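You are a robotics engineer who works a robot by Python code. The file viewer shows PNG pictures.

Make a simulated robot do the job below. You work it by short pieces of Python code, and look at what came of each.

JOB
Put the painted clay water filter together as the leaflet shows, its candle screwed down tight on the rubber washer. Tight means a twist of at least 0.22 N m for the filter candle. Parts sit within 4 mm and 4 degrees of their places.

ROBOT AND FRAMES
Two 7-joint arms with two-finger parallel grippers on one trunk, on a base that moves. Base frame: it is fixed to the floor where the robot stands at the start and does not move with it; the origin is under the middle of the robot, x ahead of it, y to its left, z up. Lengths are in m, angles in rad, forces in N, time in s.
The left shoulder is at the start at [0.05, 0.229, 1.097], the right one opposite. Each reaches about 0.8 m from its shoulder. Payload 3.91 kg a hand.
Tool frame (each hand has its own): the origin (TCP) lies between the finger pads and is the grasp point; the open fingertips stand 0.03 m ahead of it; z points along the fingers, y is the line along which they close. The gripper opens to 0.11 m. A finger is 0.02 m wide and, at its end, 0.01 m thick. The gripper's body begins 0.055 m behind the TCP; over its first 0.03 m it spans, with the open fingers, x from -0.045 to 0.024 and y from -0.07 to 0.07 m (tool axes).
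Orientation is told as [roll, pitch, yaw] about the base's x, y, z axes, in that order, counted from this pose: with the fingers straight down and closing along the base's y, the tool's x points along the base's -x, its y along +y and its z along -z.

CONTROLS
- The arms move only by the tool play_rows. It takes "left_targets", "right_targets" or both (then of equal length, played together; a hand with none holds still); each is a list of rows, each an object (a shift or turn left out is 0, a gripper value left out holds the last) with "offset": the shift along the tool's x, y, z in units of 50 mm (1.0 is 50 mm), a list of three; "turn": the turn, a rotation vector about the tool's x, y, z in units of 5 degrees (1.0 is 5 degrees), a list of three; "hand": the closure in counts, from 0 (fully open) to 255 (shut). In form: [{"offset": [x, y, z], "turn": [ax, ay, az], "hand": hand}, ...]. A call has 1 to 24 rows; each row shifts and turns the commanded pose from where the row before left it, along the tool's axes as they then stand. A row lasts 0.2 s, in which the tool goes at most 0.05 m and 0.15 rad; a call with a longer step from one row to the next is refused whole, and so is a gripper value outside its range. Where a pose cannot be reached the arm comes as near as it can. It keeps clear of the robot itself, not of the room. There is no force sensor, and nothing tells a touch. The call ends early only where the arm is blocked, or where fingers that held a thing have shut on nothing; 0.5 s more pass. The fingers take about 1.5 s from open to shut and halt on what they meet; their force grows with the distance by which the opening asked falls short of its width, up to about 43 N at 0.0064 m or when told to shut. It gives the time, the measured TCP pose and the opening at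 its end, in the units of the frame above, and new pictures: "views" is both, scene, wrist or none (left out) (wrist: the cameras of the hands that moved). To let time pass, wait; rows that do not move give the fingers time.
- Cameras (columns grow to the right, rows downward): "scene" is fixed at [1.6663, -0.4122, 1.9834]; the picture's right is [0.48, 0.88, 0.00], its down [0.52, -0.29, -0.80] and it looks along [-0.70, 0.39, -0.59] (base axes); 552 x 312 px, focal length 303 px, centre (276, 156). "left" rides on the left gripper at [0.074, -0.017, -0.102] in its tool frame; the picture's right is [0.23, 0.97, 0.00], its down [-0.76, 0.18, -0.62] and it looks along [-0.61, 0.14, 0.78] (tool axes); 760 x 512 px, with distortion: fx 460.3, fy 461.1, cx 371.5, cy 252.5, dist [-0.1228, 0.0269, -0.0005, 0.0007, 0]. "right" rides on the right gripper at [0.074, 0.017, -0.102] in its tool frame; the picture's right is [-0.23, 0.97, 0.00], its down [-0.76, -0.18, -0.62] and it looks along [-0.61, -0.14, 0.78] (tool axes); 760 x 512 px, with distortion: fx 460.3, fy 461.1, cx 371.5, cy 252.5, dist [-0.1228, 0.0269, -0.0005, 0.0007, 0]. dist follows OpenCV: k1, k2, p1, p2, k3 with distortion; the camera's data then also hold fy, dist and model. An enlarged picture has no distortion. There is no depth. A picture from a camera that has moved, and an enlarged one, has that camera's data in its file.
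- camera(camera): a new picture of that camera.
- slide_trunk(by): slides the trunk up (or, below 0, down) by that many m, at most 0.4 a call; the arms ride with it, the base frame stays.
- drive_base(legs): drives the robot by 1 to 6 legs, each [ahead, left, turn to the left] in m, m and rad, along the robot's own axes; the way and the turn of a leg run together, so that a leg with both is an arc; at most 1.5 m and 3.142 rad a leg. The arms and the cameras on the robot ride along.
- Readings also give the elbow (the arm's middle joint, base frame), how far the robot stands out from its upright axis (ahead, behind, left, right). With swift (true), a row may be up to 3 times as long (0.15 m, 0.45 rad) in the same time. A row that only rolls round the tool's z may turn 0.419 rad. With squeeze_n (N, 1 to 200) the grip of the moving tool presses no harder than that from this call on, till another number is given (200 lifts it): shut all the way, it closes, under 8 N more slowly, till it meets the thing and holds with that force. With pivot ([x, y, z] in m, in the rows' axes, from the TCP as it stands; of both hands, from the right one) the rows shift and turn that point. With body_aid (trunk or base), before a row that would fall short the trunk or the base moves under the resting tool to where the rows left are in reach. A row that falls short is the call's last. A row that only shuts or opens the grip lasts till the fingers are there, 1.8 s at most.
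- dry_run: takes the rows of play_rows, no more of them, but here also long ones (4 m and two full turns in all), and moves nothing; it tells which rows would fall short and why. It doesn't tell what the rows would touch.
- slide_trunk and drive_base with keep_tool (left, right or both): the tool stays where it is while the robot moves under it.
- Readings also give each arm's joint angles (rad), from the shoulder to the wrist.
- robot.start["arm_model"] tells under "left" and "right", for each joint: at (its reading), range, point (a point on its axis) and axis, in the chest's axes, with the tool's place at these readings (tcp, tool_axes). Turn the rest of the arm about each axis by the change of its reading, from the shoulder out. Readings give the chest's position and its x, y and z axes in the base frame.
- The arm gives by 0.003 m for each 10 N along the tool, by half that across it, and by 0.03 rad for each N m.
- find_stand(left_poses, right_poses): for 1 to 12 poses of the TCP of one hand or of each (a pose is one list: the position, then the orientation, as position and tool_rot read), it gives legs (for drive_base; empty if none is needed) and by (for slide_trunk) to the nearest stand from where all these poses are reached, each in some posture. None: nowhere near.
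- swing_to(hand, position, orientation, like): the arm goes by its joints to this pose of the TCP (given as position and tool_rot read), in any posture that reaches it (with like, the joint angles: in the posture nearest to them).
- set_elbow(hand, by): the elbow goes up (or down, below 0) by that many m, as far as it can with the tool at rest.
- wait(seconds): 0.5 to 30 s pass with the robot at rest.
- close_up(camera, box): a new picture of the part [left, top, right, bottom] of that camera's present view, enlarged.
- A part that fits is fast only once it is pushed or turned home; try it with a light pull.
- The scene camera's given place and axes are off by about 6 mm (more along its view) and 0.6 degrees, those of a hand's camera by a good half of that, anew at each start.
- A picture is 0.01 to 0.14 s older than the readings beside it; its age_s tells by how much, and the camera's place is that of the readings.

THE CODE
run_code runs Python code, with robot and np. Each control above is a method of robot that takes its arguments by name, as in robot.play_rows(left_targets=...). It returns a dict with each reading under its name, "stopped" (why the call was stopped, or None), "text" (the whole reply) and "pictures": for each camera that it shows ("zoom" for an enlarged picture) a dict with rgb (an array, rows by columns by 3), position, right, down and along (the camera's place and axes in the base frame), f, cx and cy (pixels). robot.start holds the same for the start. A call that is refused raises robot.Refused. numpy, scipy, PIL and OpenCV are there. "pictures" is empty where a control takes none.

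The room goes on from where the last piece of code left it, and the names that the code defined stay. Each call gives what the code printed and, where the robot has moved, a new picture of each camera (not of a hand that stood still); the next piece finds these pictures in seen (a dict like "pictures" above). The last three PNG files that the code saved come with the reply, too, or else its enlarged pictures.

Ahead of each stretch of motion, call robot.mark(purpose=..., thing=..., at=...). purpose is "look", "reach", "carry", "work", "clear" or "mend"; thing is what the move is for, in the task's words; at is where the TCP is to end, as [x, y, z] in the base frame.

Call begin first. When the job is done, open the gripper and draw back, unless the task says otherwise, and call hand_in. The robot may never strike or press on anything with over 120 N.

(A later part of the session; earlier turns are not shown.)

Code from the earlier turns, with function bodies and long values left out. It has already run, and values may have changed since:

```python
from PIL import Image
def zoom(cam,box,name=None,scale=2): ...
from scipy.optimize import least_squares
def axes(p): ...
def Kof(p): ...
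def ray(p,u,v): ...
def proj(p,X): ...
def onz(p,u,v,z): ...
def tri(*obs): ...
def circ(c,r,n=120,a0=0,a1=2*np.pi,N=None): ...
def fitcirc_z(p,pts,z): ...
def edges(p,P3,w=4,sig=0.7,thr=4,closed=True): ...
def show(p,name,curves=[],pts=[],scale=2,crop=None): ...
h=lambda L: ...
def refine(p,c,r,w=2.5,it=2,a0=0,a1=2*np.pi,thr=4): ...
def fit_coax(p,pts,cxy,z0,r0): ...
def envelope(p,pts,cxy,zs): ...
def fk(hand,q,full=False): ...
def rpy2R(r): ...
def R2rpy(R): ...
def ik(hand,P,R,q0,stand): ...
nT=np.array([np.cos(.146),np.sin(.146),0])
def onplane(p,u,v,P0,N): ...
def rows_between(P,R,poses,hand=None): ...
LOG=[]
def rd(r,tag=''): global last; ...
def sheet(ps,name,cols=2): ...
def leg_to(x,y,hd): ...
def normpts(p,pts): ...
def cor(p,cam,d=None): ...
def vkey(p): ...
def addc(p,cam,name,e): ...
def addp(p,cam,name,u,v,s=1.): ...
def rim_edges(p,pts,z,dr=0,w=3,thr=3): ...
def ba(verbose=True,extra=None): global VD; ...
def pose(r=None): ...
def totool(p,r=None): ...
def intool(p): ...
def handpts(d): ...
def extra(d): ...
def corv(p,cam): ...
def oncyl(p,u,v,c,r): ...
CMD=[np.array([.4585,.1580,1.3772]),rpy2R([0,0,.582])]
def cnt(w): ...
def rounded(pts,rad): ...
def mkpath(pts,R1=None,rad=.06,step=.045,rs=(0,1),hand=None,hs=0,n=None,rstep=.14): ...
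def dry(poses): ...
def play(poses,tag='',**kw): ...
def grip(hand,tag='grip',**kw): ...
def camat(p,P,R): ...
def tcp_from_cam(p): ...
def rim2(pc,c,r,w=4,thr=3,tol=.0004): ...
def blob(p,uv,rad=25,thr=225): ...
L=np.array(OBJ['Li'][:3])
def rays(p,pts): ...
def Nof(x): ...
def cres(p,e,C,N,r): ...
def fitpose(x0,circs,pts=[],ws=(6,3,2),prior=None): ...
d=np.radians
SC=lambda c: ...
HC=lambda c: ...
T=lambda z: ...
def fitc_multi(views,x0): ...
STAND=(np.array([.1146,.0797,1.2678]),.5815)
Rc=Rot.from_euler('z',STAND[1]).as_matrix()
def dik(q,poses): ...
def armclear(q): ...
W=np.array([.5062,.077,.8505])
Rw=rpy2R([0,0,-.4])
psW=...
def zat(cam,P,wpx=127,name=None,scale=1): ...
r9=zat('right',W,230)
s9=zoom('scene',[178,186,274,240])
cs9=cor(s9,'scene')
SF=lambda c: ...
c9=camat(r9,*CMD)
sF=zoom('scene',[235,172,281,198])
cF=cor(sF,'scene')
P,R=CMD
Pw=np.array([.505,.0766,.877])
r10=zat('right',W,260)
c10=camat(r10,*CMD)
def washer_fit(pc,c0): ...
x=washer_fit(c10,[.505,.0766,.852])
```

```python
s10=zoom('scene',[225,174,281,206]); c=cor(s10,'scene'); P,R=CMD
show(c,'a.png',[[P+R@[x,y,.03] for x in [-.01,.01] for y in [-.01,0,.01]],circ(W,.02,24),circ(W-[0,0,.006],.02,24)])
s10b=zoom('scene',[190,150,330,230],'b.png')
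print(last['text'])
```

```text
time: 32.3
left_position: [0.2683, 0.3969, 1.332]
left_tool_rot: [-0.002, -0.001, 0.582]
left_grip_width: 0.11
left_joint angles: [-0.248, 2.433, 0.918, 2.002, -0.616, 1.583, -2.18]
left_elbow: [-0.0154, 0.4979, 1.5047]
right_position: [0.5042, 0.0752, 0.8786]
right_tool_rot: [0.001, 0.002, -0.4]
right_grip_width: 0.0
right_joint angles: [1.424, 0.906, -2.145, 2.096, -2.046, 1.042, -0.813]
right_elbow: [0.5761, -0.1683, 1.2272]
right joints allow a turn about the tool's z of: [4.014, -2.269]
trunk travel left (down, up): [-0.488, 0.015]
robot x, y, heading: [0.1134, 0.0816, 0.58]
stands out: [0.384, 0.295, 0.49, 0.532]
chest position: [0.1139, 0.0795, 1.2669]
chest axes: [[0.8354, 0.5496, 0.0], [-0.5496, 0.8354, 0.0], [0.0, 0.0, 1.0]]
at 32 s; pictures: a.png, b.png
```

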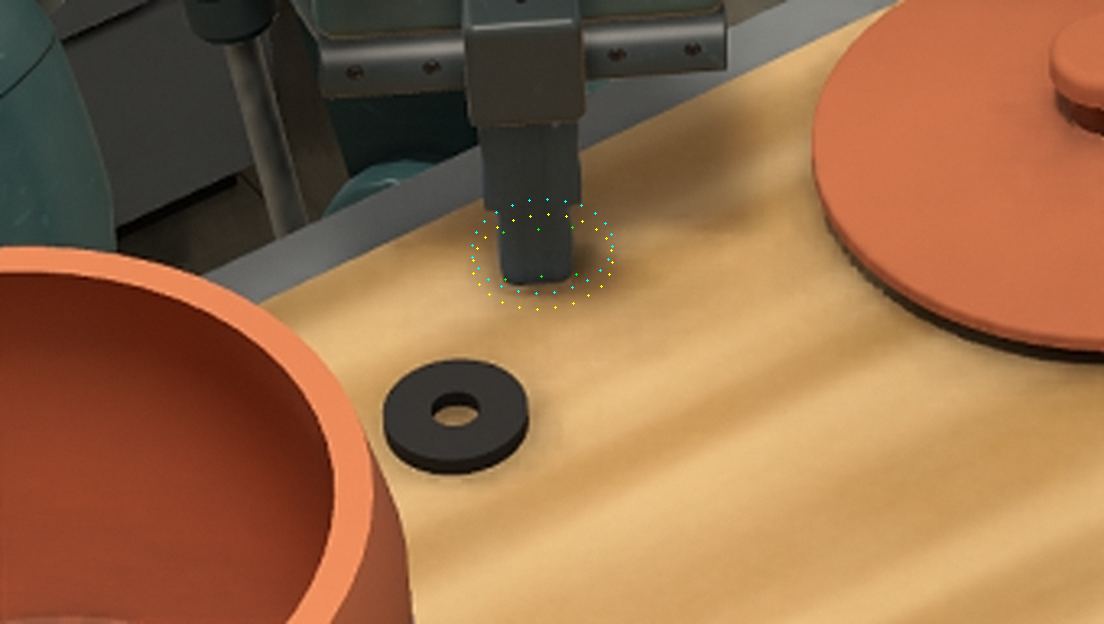

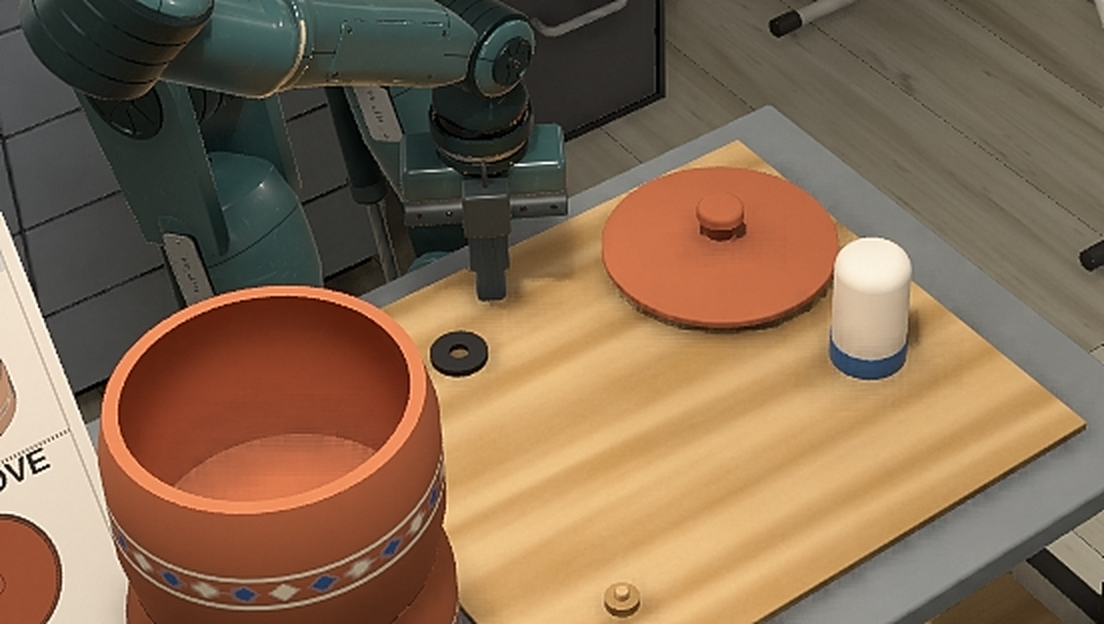

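```python
k1=zoom('right',[20,290,180,398]); k2=zoom('right',[300,0,460,108]); k3=zoom('right',[460,0,760,290])
sheet([k1,k2,k3],'a.png')
c=cor(s10,'scene'); W2=fitcirc_z(c,h([(384,410),(457,359),(528,408),(455,459)]),.8507); W2=refine(c,W2[0],W2[1],w=3,a0=d(70),a1=d(240)); print('new',W2[:3])
print('old',refine(cF,W,.02,w=4,a0=d(70),a1=d(240))[:3])
print('tcp cam',tcp_from_cam(k1)[0])
for t,r in LOG[-2:]:
    p,_=fk('right',r['right_joint angles']); print(t,Rc@p+STAND[0])
```

```text
new (array([0.555 , 0.0273, 0.8507]), np.float64(0.019976684807763292), np.float64(8.936981272129912e-05))
old (array([0.5053, 0.0771, 0.8505]), np.float64(0.020028029044639323), np.float64(0.00011290009236051087))
tcp cam [0.5046 0.0748 0.8794]
to washer [0.5061 0.0772 0.9111]
grasp washer [0.5052 0.0757 0.8782]
at 32 s; pictures: a.png
```

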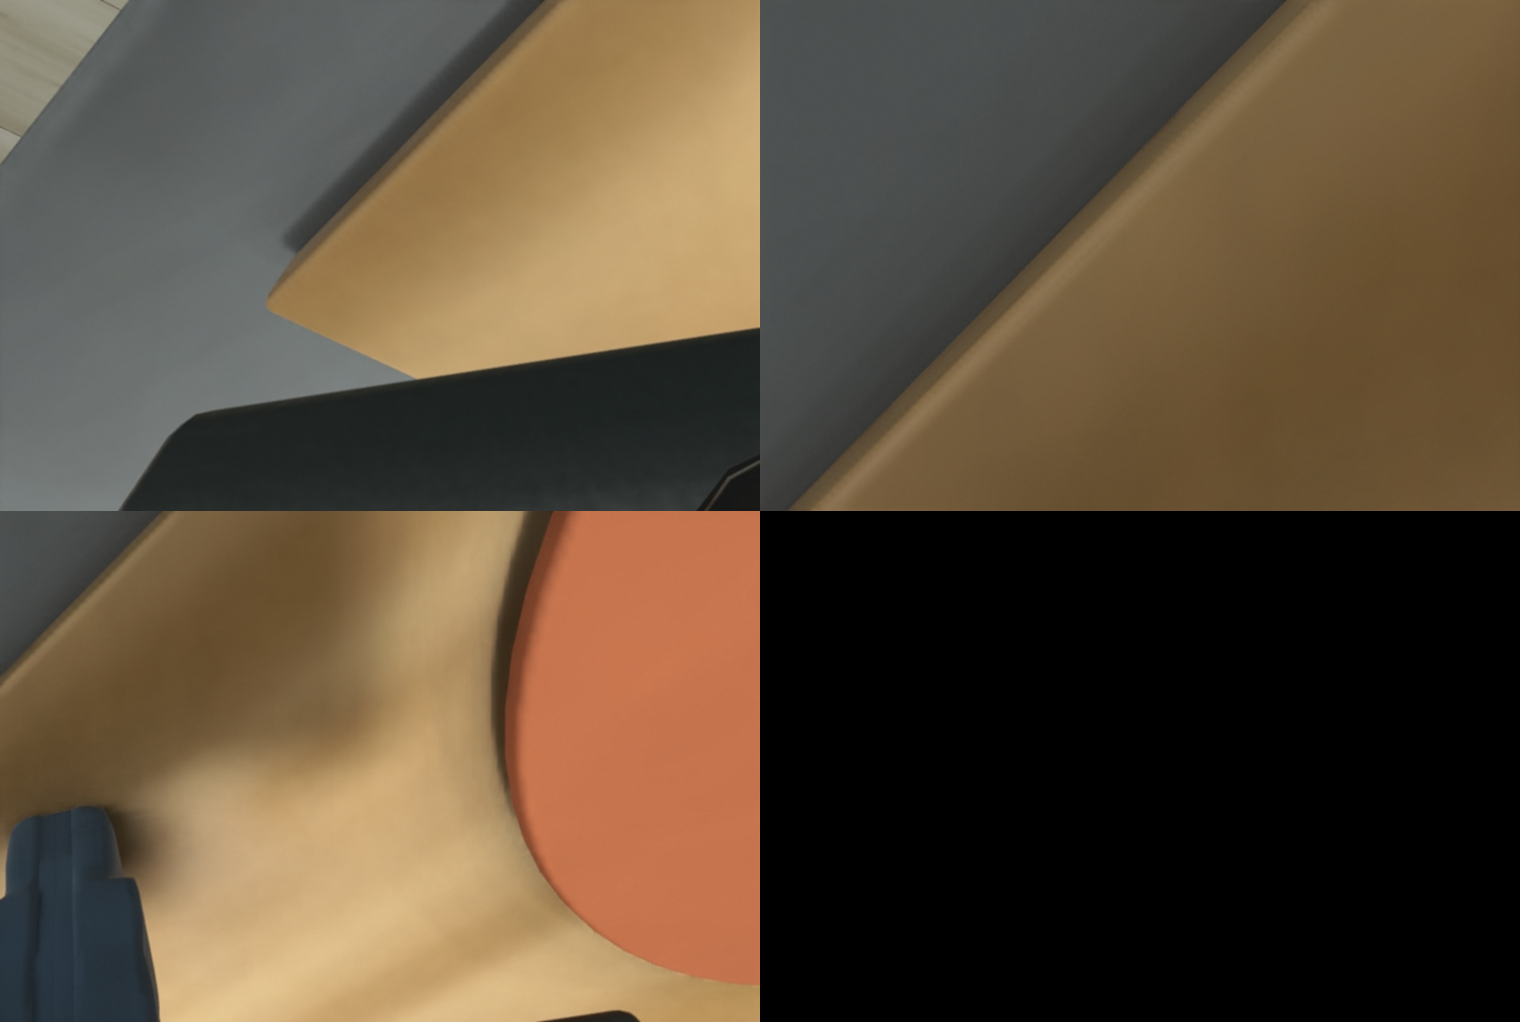

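```python
def darkspot(p,uv,rad):
    g=p['rgb'].astype(float).mean(2); u,v=uv
    Y,X=np.mgrid[:g.shape[0],:g.shape[1]]; m=np.hypot(X-u,Y-v)<rad; lo_,hi_=np.percentile(g[m],[3,70]); w=np.clip((lo_+hi_)/2-g,0,None)*m; w=(w>0)*1.
    return (X*w).sum()/w.sum(),(Y*w).sum()/w.sum()
def hand_in_scene(c,obs,R,P0,rad):
    pts=[(darkspot(c,(u/2,v/2),rad),y) for (u,v),y in obs]
    rs=[(ray(c,*uv),R@np.array([-.0235,y,-.0638])) for uv,y in pts]
    return lambda P:np.concatenate([np.cross(dd,P+o_-o) for (o,dd),o_ in rs])/np.sqrt(len(rs)),pts
fa,pa=hand_in_scene(cF,[((188,21),-.0452),((283,15),-.0247)],Rw,None,9)
fb,pb=hand_in_scene(cor(s10,'scene'),[((354,73),-.0452),((432,68),-.0247),((616,55),.0247),((693,49),.0452)],Rw,None,7)
print(pa,pb)
camoff=c9['position']-np.array([.5056,.0766,.9105]); dirw=np.array([.5054,.0763,.851])-c9['position']; dirw/=np.linalg.norm(dirw)
Ws=np.array([.5053,.0771,.8505])
s=least_squares(lambda P:np.r_[fa(P),np.cross(dirw,Ws-(P+camoff))]*1000,[.505,.076,.91],x_scale=.001); print('pre TCP in the frame where the washer top is',Ws,':',s.x,s.fun)
s2=least_squares(lambda z:fb(np.r_[s.x[:2]+[-.0006,0],z])*1000,[.877],x_scale=.001); print('now',s2.x,s2.fun)
# hand camera: lid edge and board edge now
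ck=camat(k3,np.r_[s.x[:2]+[-.0006,0],s2.x],Rw); print([onz(camat(k2,np.r_[s.x[:2]+[-.0006,0],s2.x],Rw),u,v,.838)@nT for u,v in [(30,508),(522,3)]],[onz(camat(r9,s.x,Rw),u,v,.838)@nT for u,v in [(2,230),(213,2)]])
Image.fromarray(r9['rgb']).crop((0,0,300,300)).resize((900,900),Image.BICUBIC).save('a.png')
```

```text
[((np.float64(93.04918032786885), np.float64(11.229508196721312)), -0.0452), ((np.float64(141.20754716981133), np.float64(7.660377358490566)), -0.0247)] [((np.float64(176.57575757575756), np.float64(36.303030303030305)), -0.0452), ((np.float64(215.25), np.float64(33.65625)), -0.0247), ((np.float64(307.7647058823529), np.float64(27.41176470588235)), 0.0247), ((np.float64(345.8378378378378), np.float64(24.72972972972973)), 0.0452)]
pre TCP in the frame where the washer top is [0.5053 0.0771 0.8505] : [0.506  0.0765 0.9084] [ 0.3047 -0.1022 -0.3933  0.0515 -0.1119 -0.1096  0.3853 -0.1621  0.1952]
now [0.875] [ 0.681  -0.2816 -0.874   0.5246 -0.218  -0.6737  0.2108 -0.0656 -0.26
  0.0955 -0.0419 -0.1237]
[np.float64(0.4777517782380541), np.float64(0.47820321031638513)] [np.float64(0.4776275728550094), np.float64(0.47770381754114183)]
at 32 s; pictures: a.png
```

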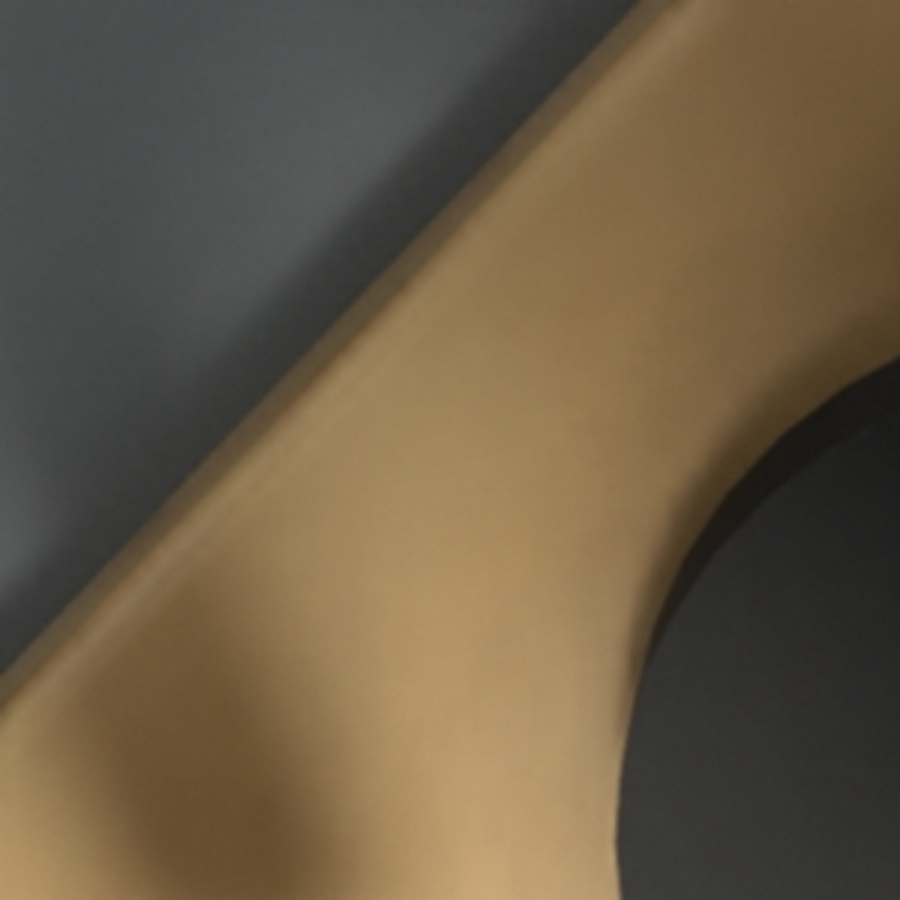

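```python
Pw=np.array([.5547,.0268,.877]); W=np.array([.555,.0273,.8507])
ps=mkpath([CMD[0]+[0,0,.03],Pw+[0,0,.03],Pw+[0,0,.016]],rad=.02,step=.025,hand=cnt(.054))
print(armclear(dik(last['right_joint angles'],ps+[(Pw,Rw)])[-1]))
robot.mark(purpose='mend',thing='rubber washer',at=Pw.tolist())
play(ps,'over washer',squeeze_n=200)
r11=zat('right',W,260); c11=camat(r11,*CMD); print(tcp_from_cam(r11)[0])
x=washer_fit(c11,[.5547,.0268,.852]); print('in tool',CMD[1].T@(x[:3]-CMD[0]))
show(c11,'a.png',[circ(x[:3],.02,60),circ(x[:3],.00675,30),circ(x[:3]-[0,0,.006],.02,60)],scale=1)
s11=zoom('scene',[225,174,281,206],'b.png')
```

```text
(array([ 0.5607, -0.2189,  1.2403]), np.float64(0.12483418050670544), np.float64(0.15907217603498572))
over washer t 34.2 stopped None P [0.5548, 0.0262, 0.8923] rot [0.001, 0.002, -0.398] w 0.0533 q [1.477, 1.122, -2.126, 2.066, -1.95, 1.04, -1.101] chest [0.114, 0.0801, 1.2666]
   cmd [0.5547 0.0268 0.893 ] err mm [ 0.1 -0.6 -0.7] mrad [1.7 1.5 2. ]
    ["right joints allow a turn about the tool's z of: [4.189, -1.92]"]
[0.5555 0.0249 0.8944]
fit [ 0.5543  0.0279  0.8516 -0.0002 -0.0004] [(50, np.float64(0.01)), (16, np.float64(0.03)), (30, np.float64(0.02))]
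in tool [0.0008 0.0009 0.0414]
at 34 s; pictures: scene, right, a.png, b.png
```

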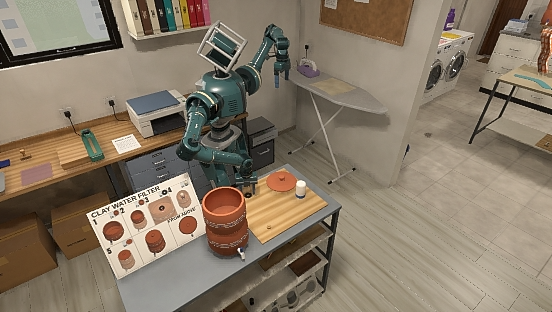

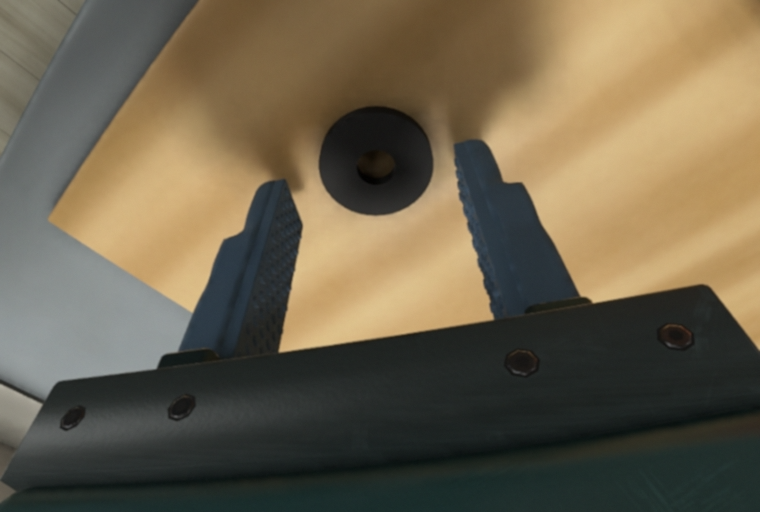

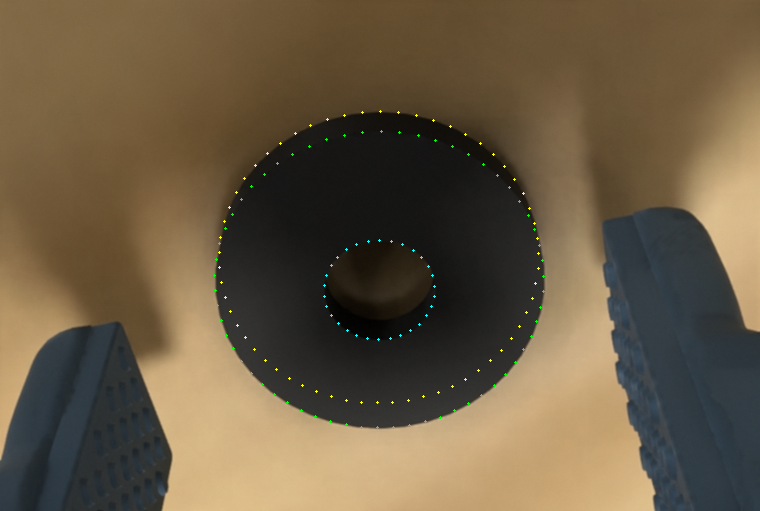

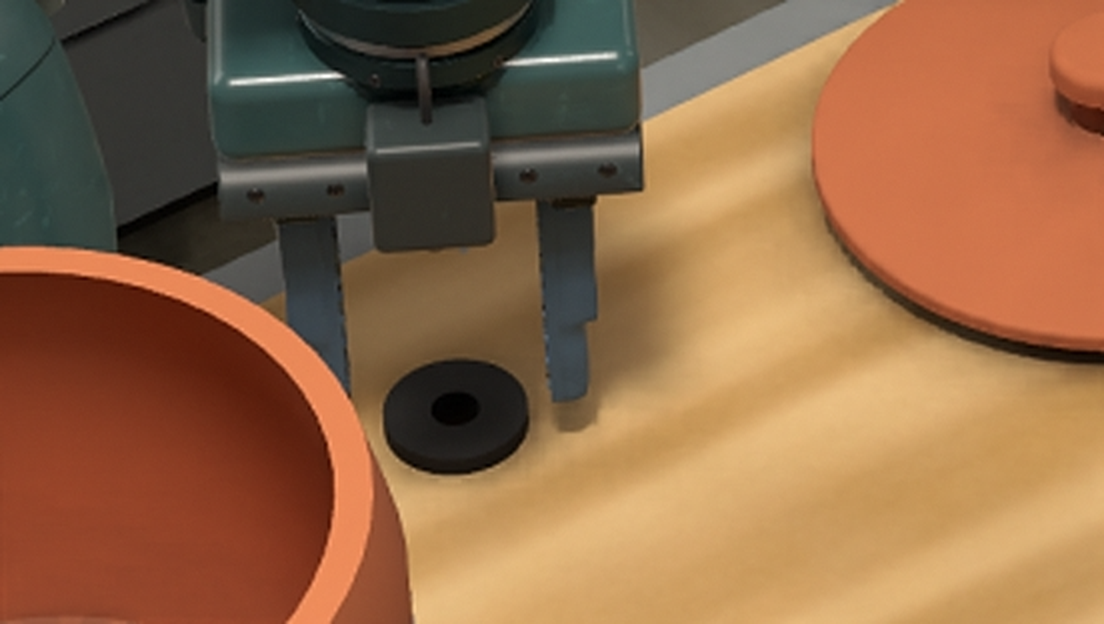

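```python
Pw=np.array([.5543,.0279,.8763])
play(mkpath([Pw],step=.009),'down')
r12=zat('right',W,260); c12=camat(r12,*CMD); print(tcp_from_cam(r12)[0])
x=washer_fit(c12,[.5543,.0279,.8516]); wt=CMD[1].T@(x[:3]-CMD[0]); print('in tool',wt)
show(c12,'a.png',[circ(x[:3],.02,60),circ(x[:3],.00675,30),circ(x[:3]-[0,0,.006],.02,60)],scale=1)
if wt[2]<.0256 and np.hypot(*wt[:2])<.0015:
    grip(166,'grip washer',squeeze_n=6)
    r13=zat('right',W,260); c13=camat(r13,*CMD)
    x=washer_fit(c13,x[:3]); wt=CMD[1].T@(x[:3]-CMD[0]); print('in tool',wt)
    show(c13,'b.png',[circ(x[:3],.02,60),circ(x[:3],.00675,30),circ(x[:3]-[0,0,.006],.02,60)],scale=1)
s12=zoom('scene',[225,178,281,210],'c.png')
```

```text
down t 35.1 stopped None P [0.5535, 0.0279, 0.8777] rot [0.001, 0.001, -0.398] w 0.0533 q [1.436, 1.094, -2.131, 2.033, -1.979, 1.007, -1.082] chest [0.1139, 0.0799, 1.2666]
   cmd [0.5543 0.0279 0.8763] err mm [-0.8  0.   1.4] mrad [1.3 0.5 2. ]
    ["right joints allow a turn about the tool's z of: [4.189, -1.92]"]
[0.5536 0.0274 0.878 ]
fit [0.555  0.0279 0.8504 0.0005 0.0001] [(50, np.float64(0.0)), (16, np.float64(0.02)), (30, np.float64(0.02))]
in tool [-0.0007  0.0003  0.0259]
at 35 s; pictures: scene, right, a.png, c.png
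```

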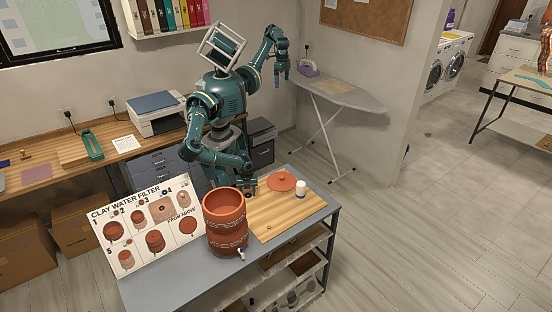

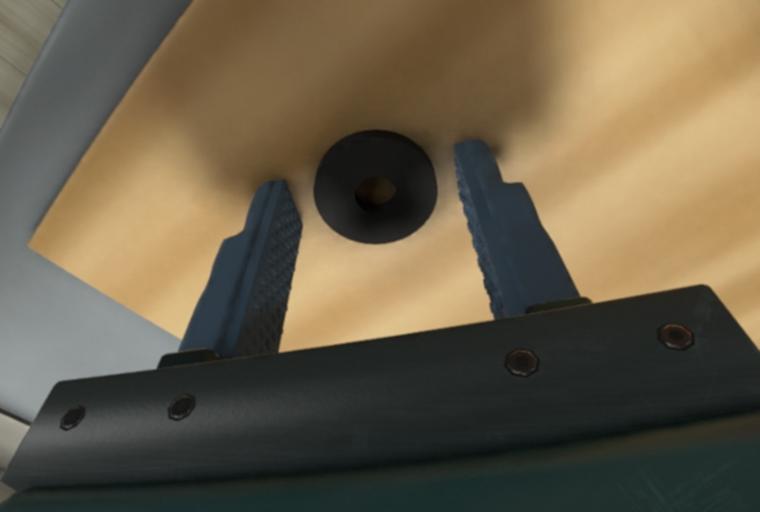

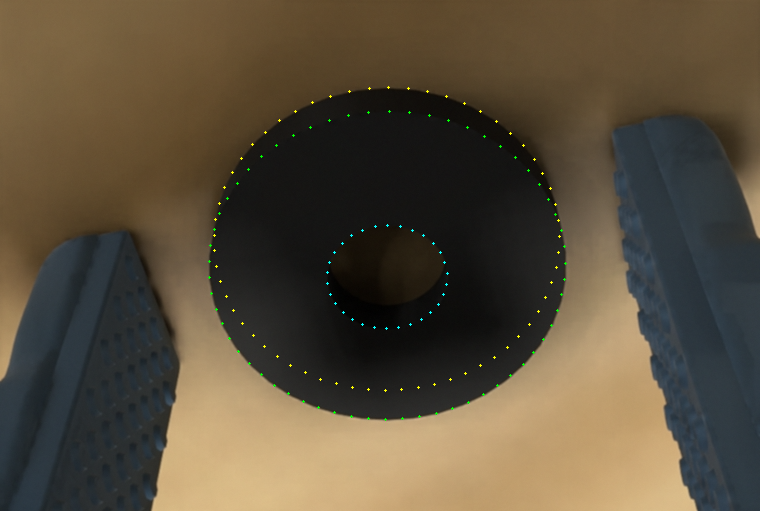

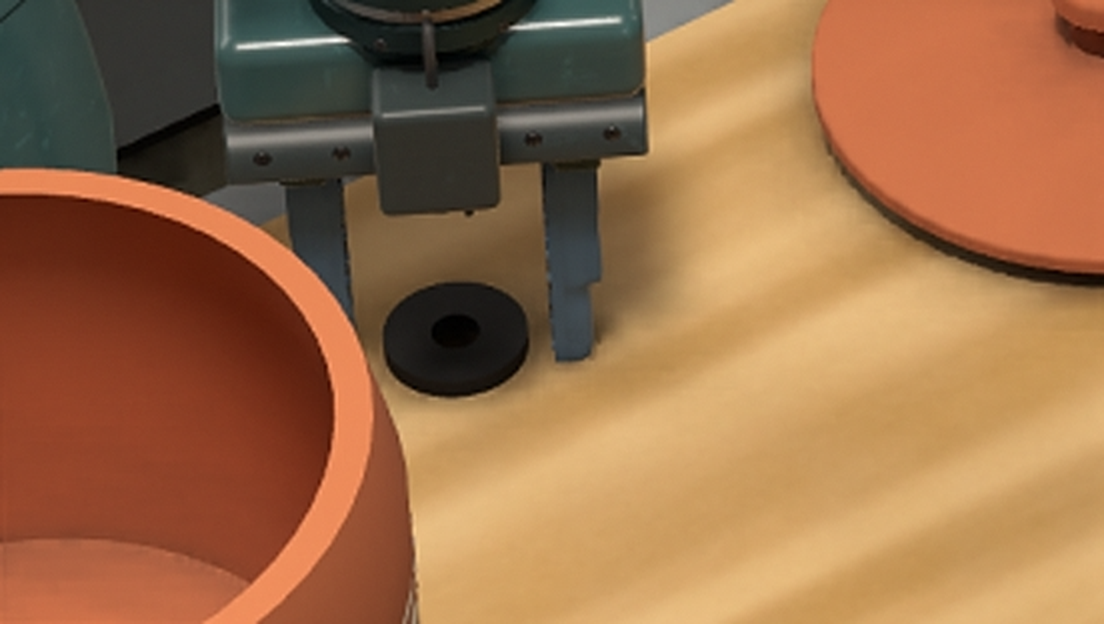

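```python
Pw=Pw+[.0005,0,-.0015]
play([(Pw,CMD[1])],'down')
r12=zat('right',W,260); c12=camat(r12,*CMD); print(tcp_from_cam(r12)[0])
x=washer_fit(c12,[.555,.0279,.8504]); wt=CMD[1].T@(x[:3]-CMD[0]); print('in tool',wt)
if wt[2]<.0252 and np.hypot(*wt[:2])<.0015:
    grip(166,'grip washer',squeeze_n=6)
    r13=zat('right',W,260); c13=camat(r13,*CMD)
    x=washer_fit(c13,x[:3]); wt=CMD[1].T@(x[:3]-CMD[0]); print('in tool',wt)
    show(c13,'b.png',[circ(x[:3],.02,60),circ(x[:3],.00675,30),circ(x[:3]-[0,0,.006],.02,60)],scale=1)
s12=zoom('scene',[225,178,281,210],'c.png')
```

```text
down t 35.6 stopped None P [0.5533, 0.0281, 0.8777] rot [0.001, 0.002, -0.398] w 0.0533 q [1.435, 1.093, -2.131, 2.032, -1.976, 1.005, -1.086] chest [0.1125, 0.0812, 1.2678]
   cmd [0.5548 0.0279 0.8748] err mm [-1.5  0.2  2.9] mrad [1.7 1.5 2. ]
    ["right joints allow a turn about the tool's z of: [4.189, -1.92]"]
[0.5535 0.0278 0.878 ]
fit [ 0.5557  0.0277  0.8489 -0.0001  0.0001] [(50, np.float64(0.03)), (16, np.float64(0.03)), (30, np.float64(0.02))]
in tool [-0.0009  0.0001  0.0259]
at 36 s; pictures: scene, c.png
```

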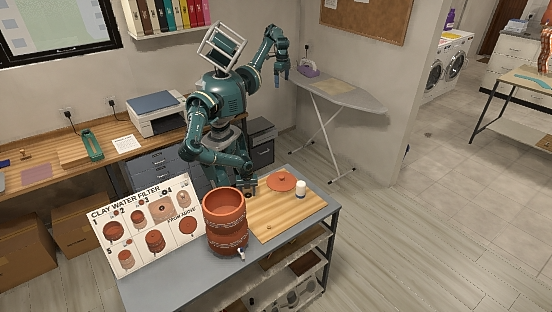

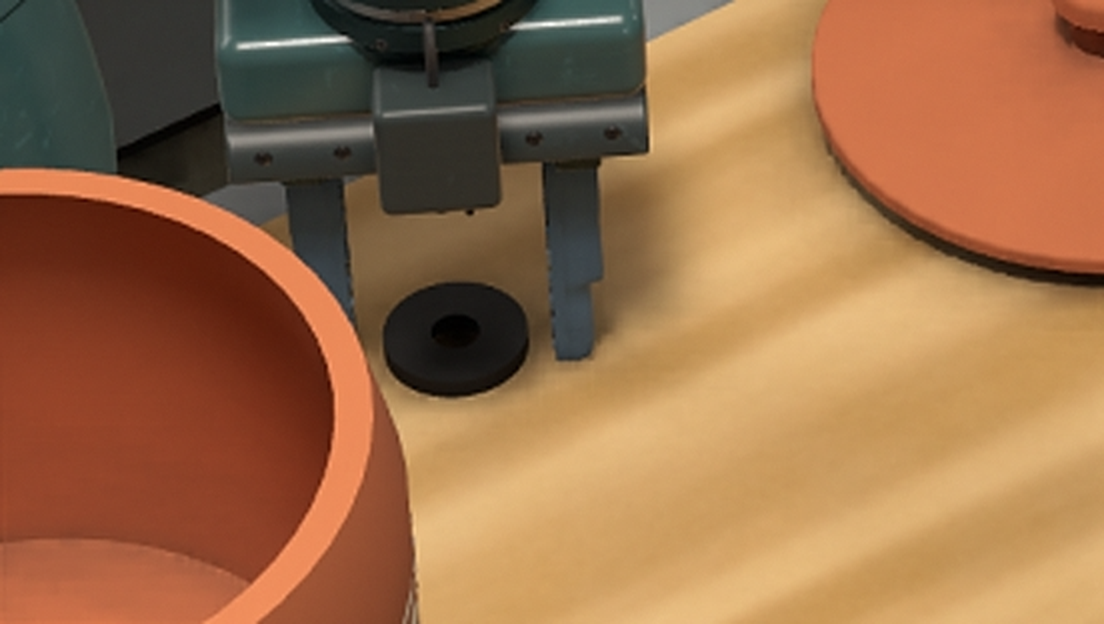

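```python
Pw=np.array([.5552,.0278,.8779])
play([(Pw,CMD[1]),(Pw,CMD[1],166)],'grip washer',squeeze_n=6)
r13=zat('right',W,260); c13=camat(r13,*CMD)
x=washer_fit(c13,[.5555,.0278,.852]); wt=CMD[1].T@(x[:3]-CMD[0]); print('in tool',wt)
show(c13,'b.png',[circ(x[:3],.02,60),circ(x[:3],.00675,30),circ(x[:3]-[0,0,.006],.02,60)],scale=1)
s12=zoom('scene',[225,178,281,210],'c.png')
```

```text
grip washer t 36.9 stopped None P [0.5559, 0.0288, 0.8787] rot [-0.001, 0.002, -0.398] w 0.0391 q [1.438, 1.093, -2.128, 2.032, -1.97, 1.011, -1.087] chest [0.115, 0.0798, 1.2672]
   cmd [0.5552 0.0278 0.8779] err mm [0.7 1.  0.8] mrad [-0.1  2.2  2. ]
    ["right joints allow a turn about the tool's z of: [4.189, -1.92]"]
fit [ 0.5553  0.0275  0.8516 -0.0003 -0.0015] [(50, np.float64(0.03)), (16, np.float64(0.02)), (30, np.float64(0.02))]
in tool [-0.0002 -0.0002  0.0263]
at 37 s; pictures: scene, right, b.png, c.png
```

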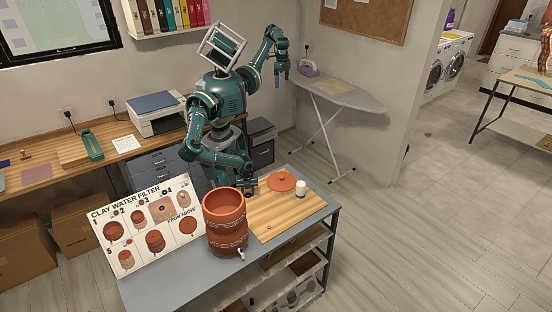

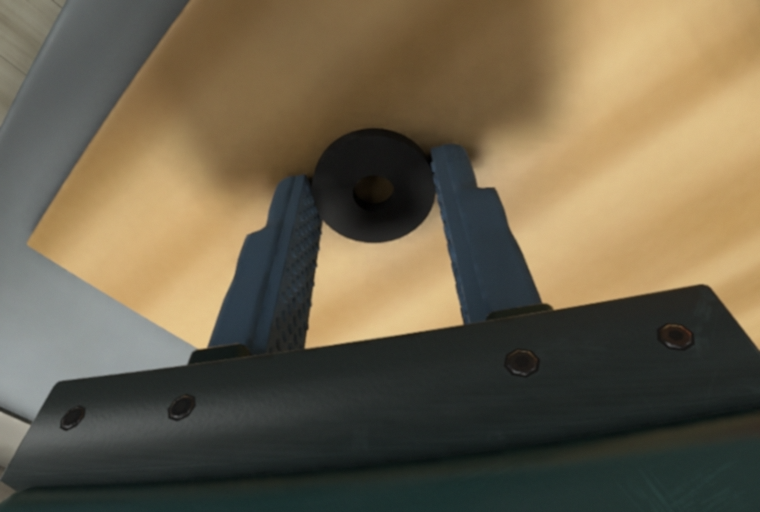

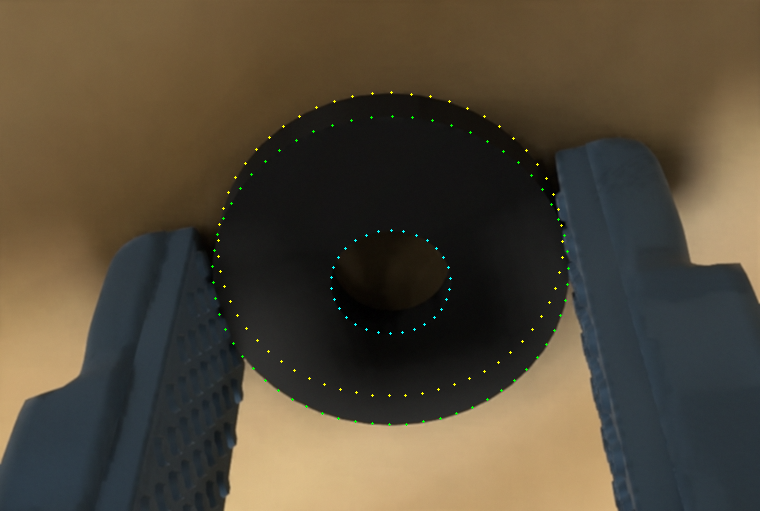

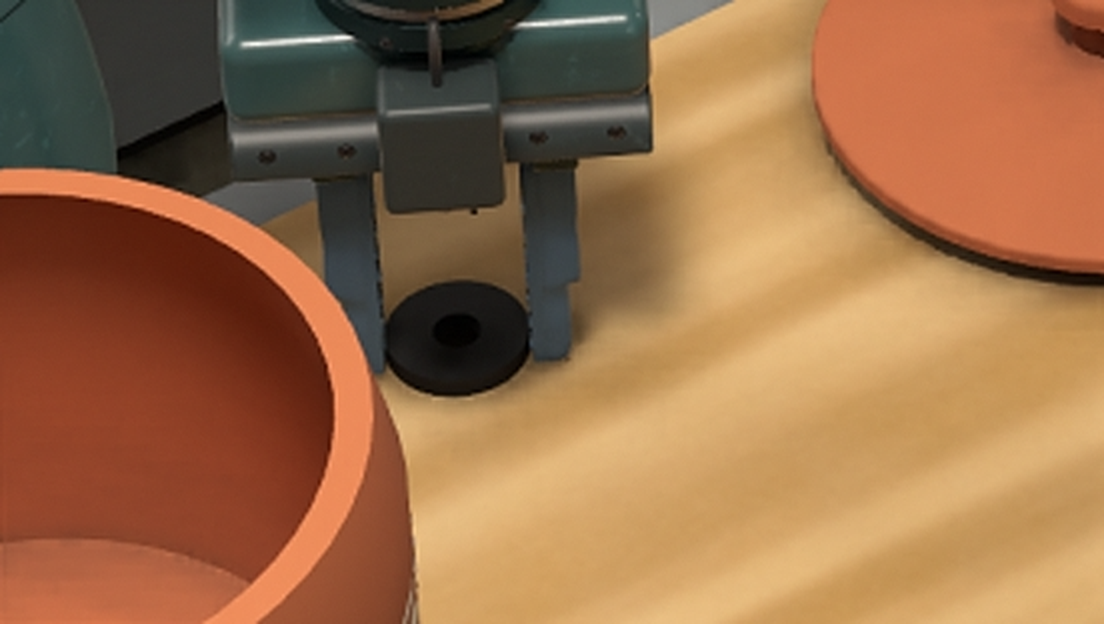

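```python
A=np.array([.7842,-.1747,1.1042])  # rim centre of the stacked pot
STUD=A-[0,0,.0853]
robot.mark(purpose='carry',thing='rubber washer',at=[A[0],A[1],1.034])
play(mkpath([CMD[0]+[0,0,.04]],step=.018),'lift washer')
def washer_now(name=None):
    r=zat('right',CMD[0]+CMD[1]@wt,260); c=camat(r,*CMD)
    cs=[(c,0,.02,d(-75),d(30),50,1,2),(c,0,.00675,d(130),d(190),16,1,2),(c,-.006,.02,d(120),d(190),30,1,2),(c,-.006,.00675,d(-50),d(5),16,1,2)]
    x=fitpose([*(CMD[0]+CMD[1]@wt),0,0],cs,ws=(10,5,3),prior=lambda x:np.r_[x[3:]/.1,(x[2]-CMD[0][2]+wt[2])/.001])[0]; N=Nof(x)
    if name: show(c,name,[circ(x[:3],.02,60,N=N),circ(x[:3],.00675,30,N=N),circ(x[:3]-N*.006,.02,60,N=N)],scale=1)
    t=CMD[1].T@(x[:3]-CMD[0]); print('in tool',t,'tilt',x[3:]); return t,x
t,x=washer_now('a.png')
if np.linalg.norm(t-wt)<.0015 and abs(x[3:]).max()<.05 and last['right_grip_width']>.0385:
    ps=mkpath([[.57,.01,1.175],[A[0],A[1],1.175],[A[0],A[1],1.135]],rad=[.14,.04],step=.04)
    print([ (round(np.linalg.norm(p[0][:2]-A[:2]),3),round(p[0][2],3)) for p in ps])
    if dry(ps):
        play(ps,'washer over stud'); t,x=washer_now('a.png')
        r14=zoom('right',[0,0,760,512]); c14=camat(r14,*CMD); show(c14,'b.png',[circ(A,.0759),circ(A,.0841),circ(STUD,.005,20)],scale=1)
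```

```text
lift washer t 38.2 stopped None P [0.5551, 0.0277, 0.9199] rot [-0.001, 0.002, -0.4] w 0.0391 q [1.517, 1.155, -2.087, 2.112, -1.904, 1.107, -1.119] chest [0.1151, 0.0798, 1.2672]
   cmd [0.5552 0.0278 0.9179] err mm [-0.1 -0.1  2. ] mrad [-0.1  2.2  0. ]
    ["right joints allow a turn about the tool's z of: [4.189, -1.92]"]
fit [ 0.5557  0.0272  0.8908 -0.0264  0.0002] [(50, np.float64(0.08)), (16, np.float64(0.01)), (30, np.float64(0.04)), (16, np.float64(0.41))]
in tool [-0.0007 -0.0003  0.0271] tilt [-0.0264  0.0002]
[(np.float64(0.304), np.float64(0.933)), (np.float64(0.302), np.float64(0.962)), (np.float64(0.298), np.float64(1.0)), (np.float64(0.295), np.float64(1.037)), (np.float64(0.289), np.float64(1.073)), (np.float64(0.276), np.float64(1.108)), (np.float64(0.253), np.float64(1.138)), (np.float64(0.223), np.float64(1.159)), (np.float64(0.188), np.float64(1.171)), (np.float64(0.151), np.float64(1.175)), (np.float64(0.113), np.float64(1.175)), (np.float64(0.076), np.float64(1.175)), (np.float64(0.039), np.float64(1.175)), (np.float64(0.01), np.float64(1.165)), (np.float64(0.001), np.float64(1.146)), (np.float64(0.0), np.float64(1.135))]
dry 16 every row is in reach
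washer over stud t 41.8 stopped None P [0.7856, -0.173, 1.1352] rot [-0.001, 0.002, -0.398] w 0.0391 q [1.925, 1.37, -1.819, 1.267, -1.532, 1.689, -2.271] chest [0.1133, 0.0808, 1.2678]
   cmd [ 0.7842 -0.1747  1.135 ] err mm [1.4 1.7 0.2] mrad [-0.1  2.2  2. ]
    ["right joints allow a turn about the tool's z of: [5.236, -0.698]"]
fit [ 0.7847 -0.1753  1.108  -0.0283 -0.0051] [(50, np.float64(0.11)), (16, np.float64(0.01)), (30, np.float64(0.03)), (16, np.float64(0.38))]
in tool [-0.0007 -0.0003  0.027 ] tilt [-0.0283 -0.0051]
at 42 s; pictures: scene, right, a.png, b.png
```

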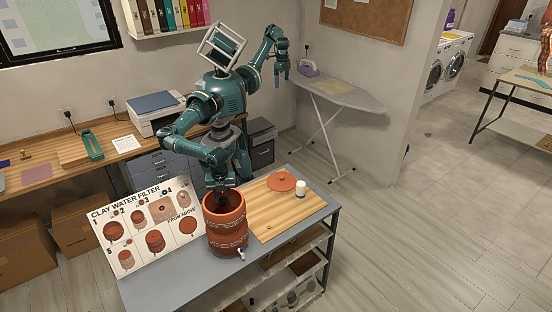

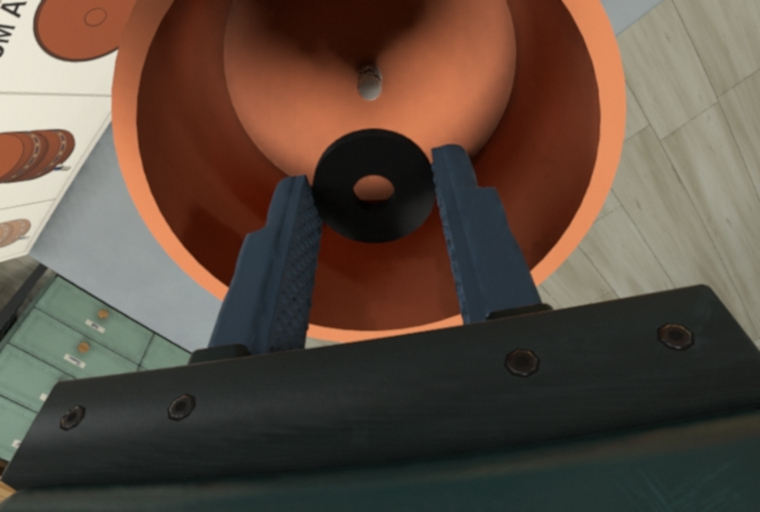

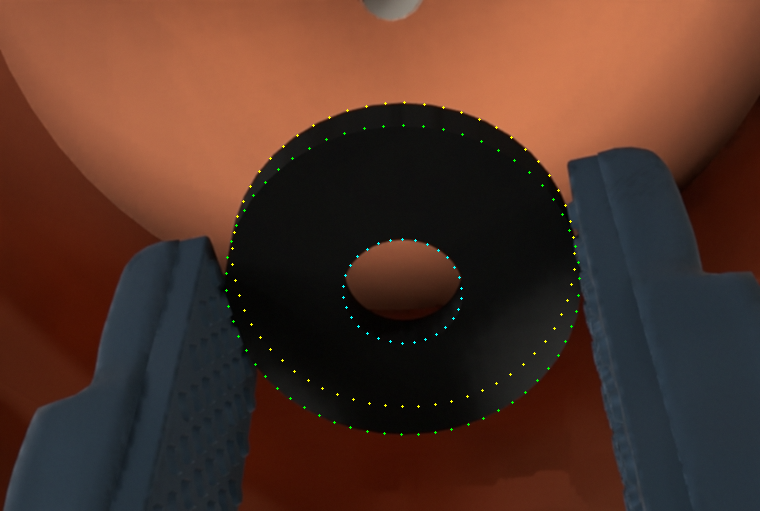

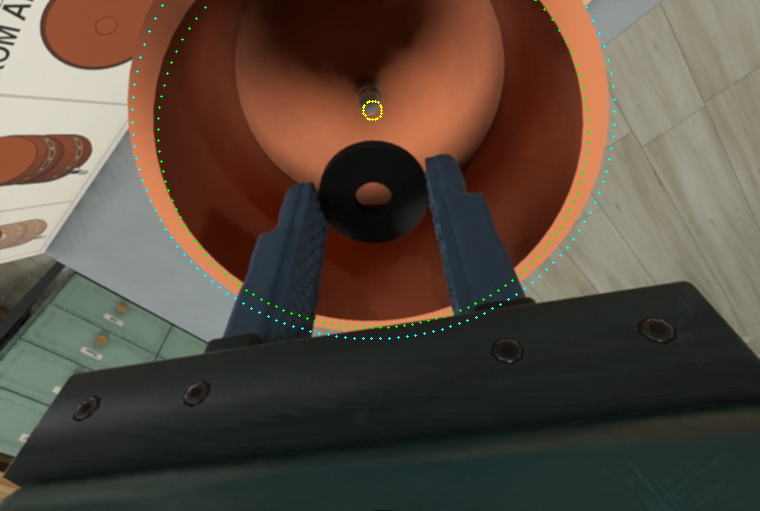

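```python
r14s=zat('right',STUD,127); c14s=camat(r14s,*CMD)
RC=lambda c:[(c,0,.0759,d(-170),d(-58),50,1,3),(c,0,.0759,d(0),d(100),50,1,3),(c,0,.0759,d(-42),d(-14),20,1,3),(c,0,.0841,d(-110),d(-60),30,.7,3),(c,0,.0841,d(0),d(70),30,.7,3)]
xp,Es=fitpose([A[0]-.002,A[1],A[2],0,0],RC(c14),ws=(6,3,2),prior=lambda x:x[3:]/.003); N=Nof(xp)
print('stud',xp[:3]-N*.0853,'tcp',tcp_from_cam(r14)[0])
show(c14,'b.png',[circ(xp[:3],.0759,N=N),circ(xp[:3],.0841,N=N),circ(xp[:3]-N*.107,.0765,N=N)],scale=1)
show(c14s,'a.png',[circ(xp[:3]-N*.0853,.005,20,N=N),circ(xp[:3]-N*.107,.006,20,N=N)],scale=1)
e=np.r_[edges(c14,circ(xp[:3]-N*.107,.0765,30,d(-140),d(-70),N),w=4,thr=1),edges(c14,circ(xp[:3]-N*.107,.0765,30,d(10),d(80),N),w=4,thr=1)]
for dz in [.105,.107,.109]: print(dz,fitcirc_z(c14,e,xp[2]-dz))
```

```text
fit [ 0.7805 -0.1748  1.1018 -0.0153  0.0008] [(42, np.float64(0.06)), (40, np.float64(0.09)), (20, np.float64(0.08)), (19, np.float64(0.05)), (26, np.float64(0.09))]
stud [ 0.7818 -0.1749  1.0165] tcp [ 0.7856 -0.174   1.1376]
0.105 (array([ 0.7806, -0.1743,  0.9968]), np.float64(0.07546822579624303), np.float64(0.0006230348294480672))
0.107 (array([ 0.7811, -0.1747,  0.9948]), np.float64(0.07609763026663616), np.float64(0.0006282403867694323))
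0.109 (array([ 0.7816, -0.175 ,  0.9928]), np.float64(0.07672703461067291), np.float64(0.0006334459753151182))
at 42 s; pictures: b.png, a.png
```

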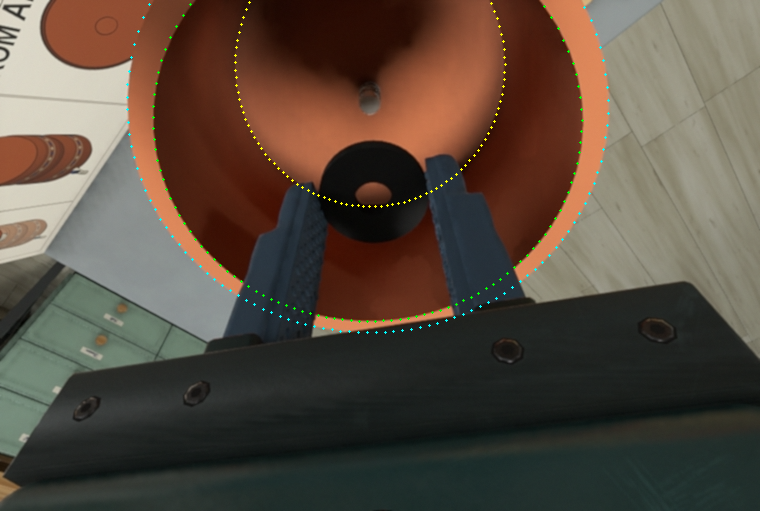

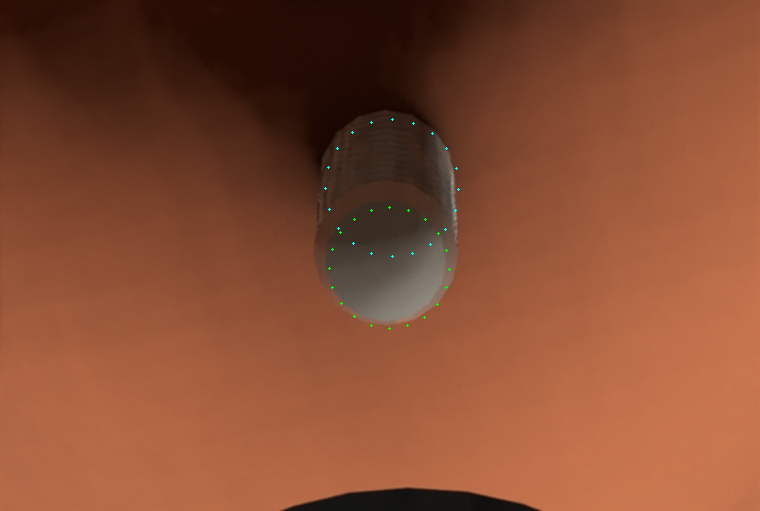

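```python
xp,Es=fitpose([*xp[:3],0,0],RC(c14),[(c14s,-.0853,(386,263))],ws=(4,3),prior=lambda x:x[3:]/.0001)
print([fitcirc_z(c14,np.concatenate(Es[:3]),z) for z in [1.101,1.102,1.103,1.104]],[onz(c14s,386,263,z) for z in [1.016,1.018]])
Sc=onz(c14s,386,263,1.0172); print(Sc)
wt=t.copy(); woff=CMD[1]@wt
Pt=Sc-woff+[0,0,.006]   # TCP when the washer's underside is level with the stud top
ps=mkpath([[Pt[0],Pt[1],1.10],Pt+[0,0,.004]],rad=.02,step=.025)
if dry(ps+[(Pt-[0,0,.02],CMD[1])]):
    play(ps,'washer at stud'); print(tcp_from_cam(robot.camera(camera='right')['pictures']['right'])[0])
    t,x=washer_now()
    r15s=zat('right',CMD[0]+woff,127); c15s=camat(r15s,*CMD); q=dict(c15s); q['rgb']=(255*(c15s['rgb']/255.)**.55).astype(np.uint8)
    show(q,'a.png',[circ(Sc,.005,30),circ(x[:3]-[0,0,.006],.00675,30)],scale=1)
    r15=zoom('right',[0,0,760,512]); c15=camat(r15,*CMD); show(c15,'b.png',[circ(Sc+[0,0,.0853],.0759),circ(Sc-[0,0,.0217],.0761)],scale=1)
    s15=zoom('scene',[170,165,280,227],'c.png')
```

```text
fit [ 0.781  -0.1748  1.1018 -0.     -0.    ] [(42, np.float64(0.09)), (40, np.float64(0.08)), (20, np.float64(0.02)), (20, np.float64(0.07)), (26, np.float64(0.12))]
[(array([ 0.7813, -0.175 ,  1.101 ]), np.float64(0.07632059287484215), np.float64(0.00022957592580071667)), (array([ 0.7808, -0.1746,  1.102 ]), np.float64(0.07575757253995764), np.float64(0.0002278745047914)), (array([ 0.7804, -0.1743,  1.103 ]), np.float64(0.07519455220436282), np.float64(0.00022617312475890864)), (array([ 0.7799, -0.174 ,  1.104 ]), np.float64(0.07463153186847042), np.float64(0.000224471786456204))] [array([ 0.7814, -0.1749,  1.016 ]), array([ 0.7808, -0.1745,  1.018 ])]
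[ 0.781  -0.1747  1.0172]
dry 6 every row is in reach
washer at stud t 43.1 stopped None P [0.781, -0.1745, 1.0547] rot [-0.001, 0.002, -0.398] w 0.0391 q [1.751, 1.393, -1.866, 1.302, -1.508, 1.468, -2.258] chest [0.1133, 0.0808, 1.2678]
   cmd [ 0.7805 -0.1741  1.0542] err mm [ 0.5 -0.4  0.5] mrad [-0.1  2.2  2. ]
    ["right joints allow a turn about the tool's z of: [5.236, -0.698]"]
[ 0.7822 -0.1745  1.0547]
fit [ 0.781  -0.1747  1.0273 -0.0197 -0.0049] [(50, np.float64(0.07)), (16, np.float64(0.03)), (20, np.float64(0.06)), (16, np.float64(0.44))]
in tool [-0.0006 -0.0003  0.0269] tilt [-0.0197 -0.0049]
at 43 s; pictures: scene, right, a.png, b.png, c.png
```

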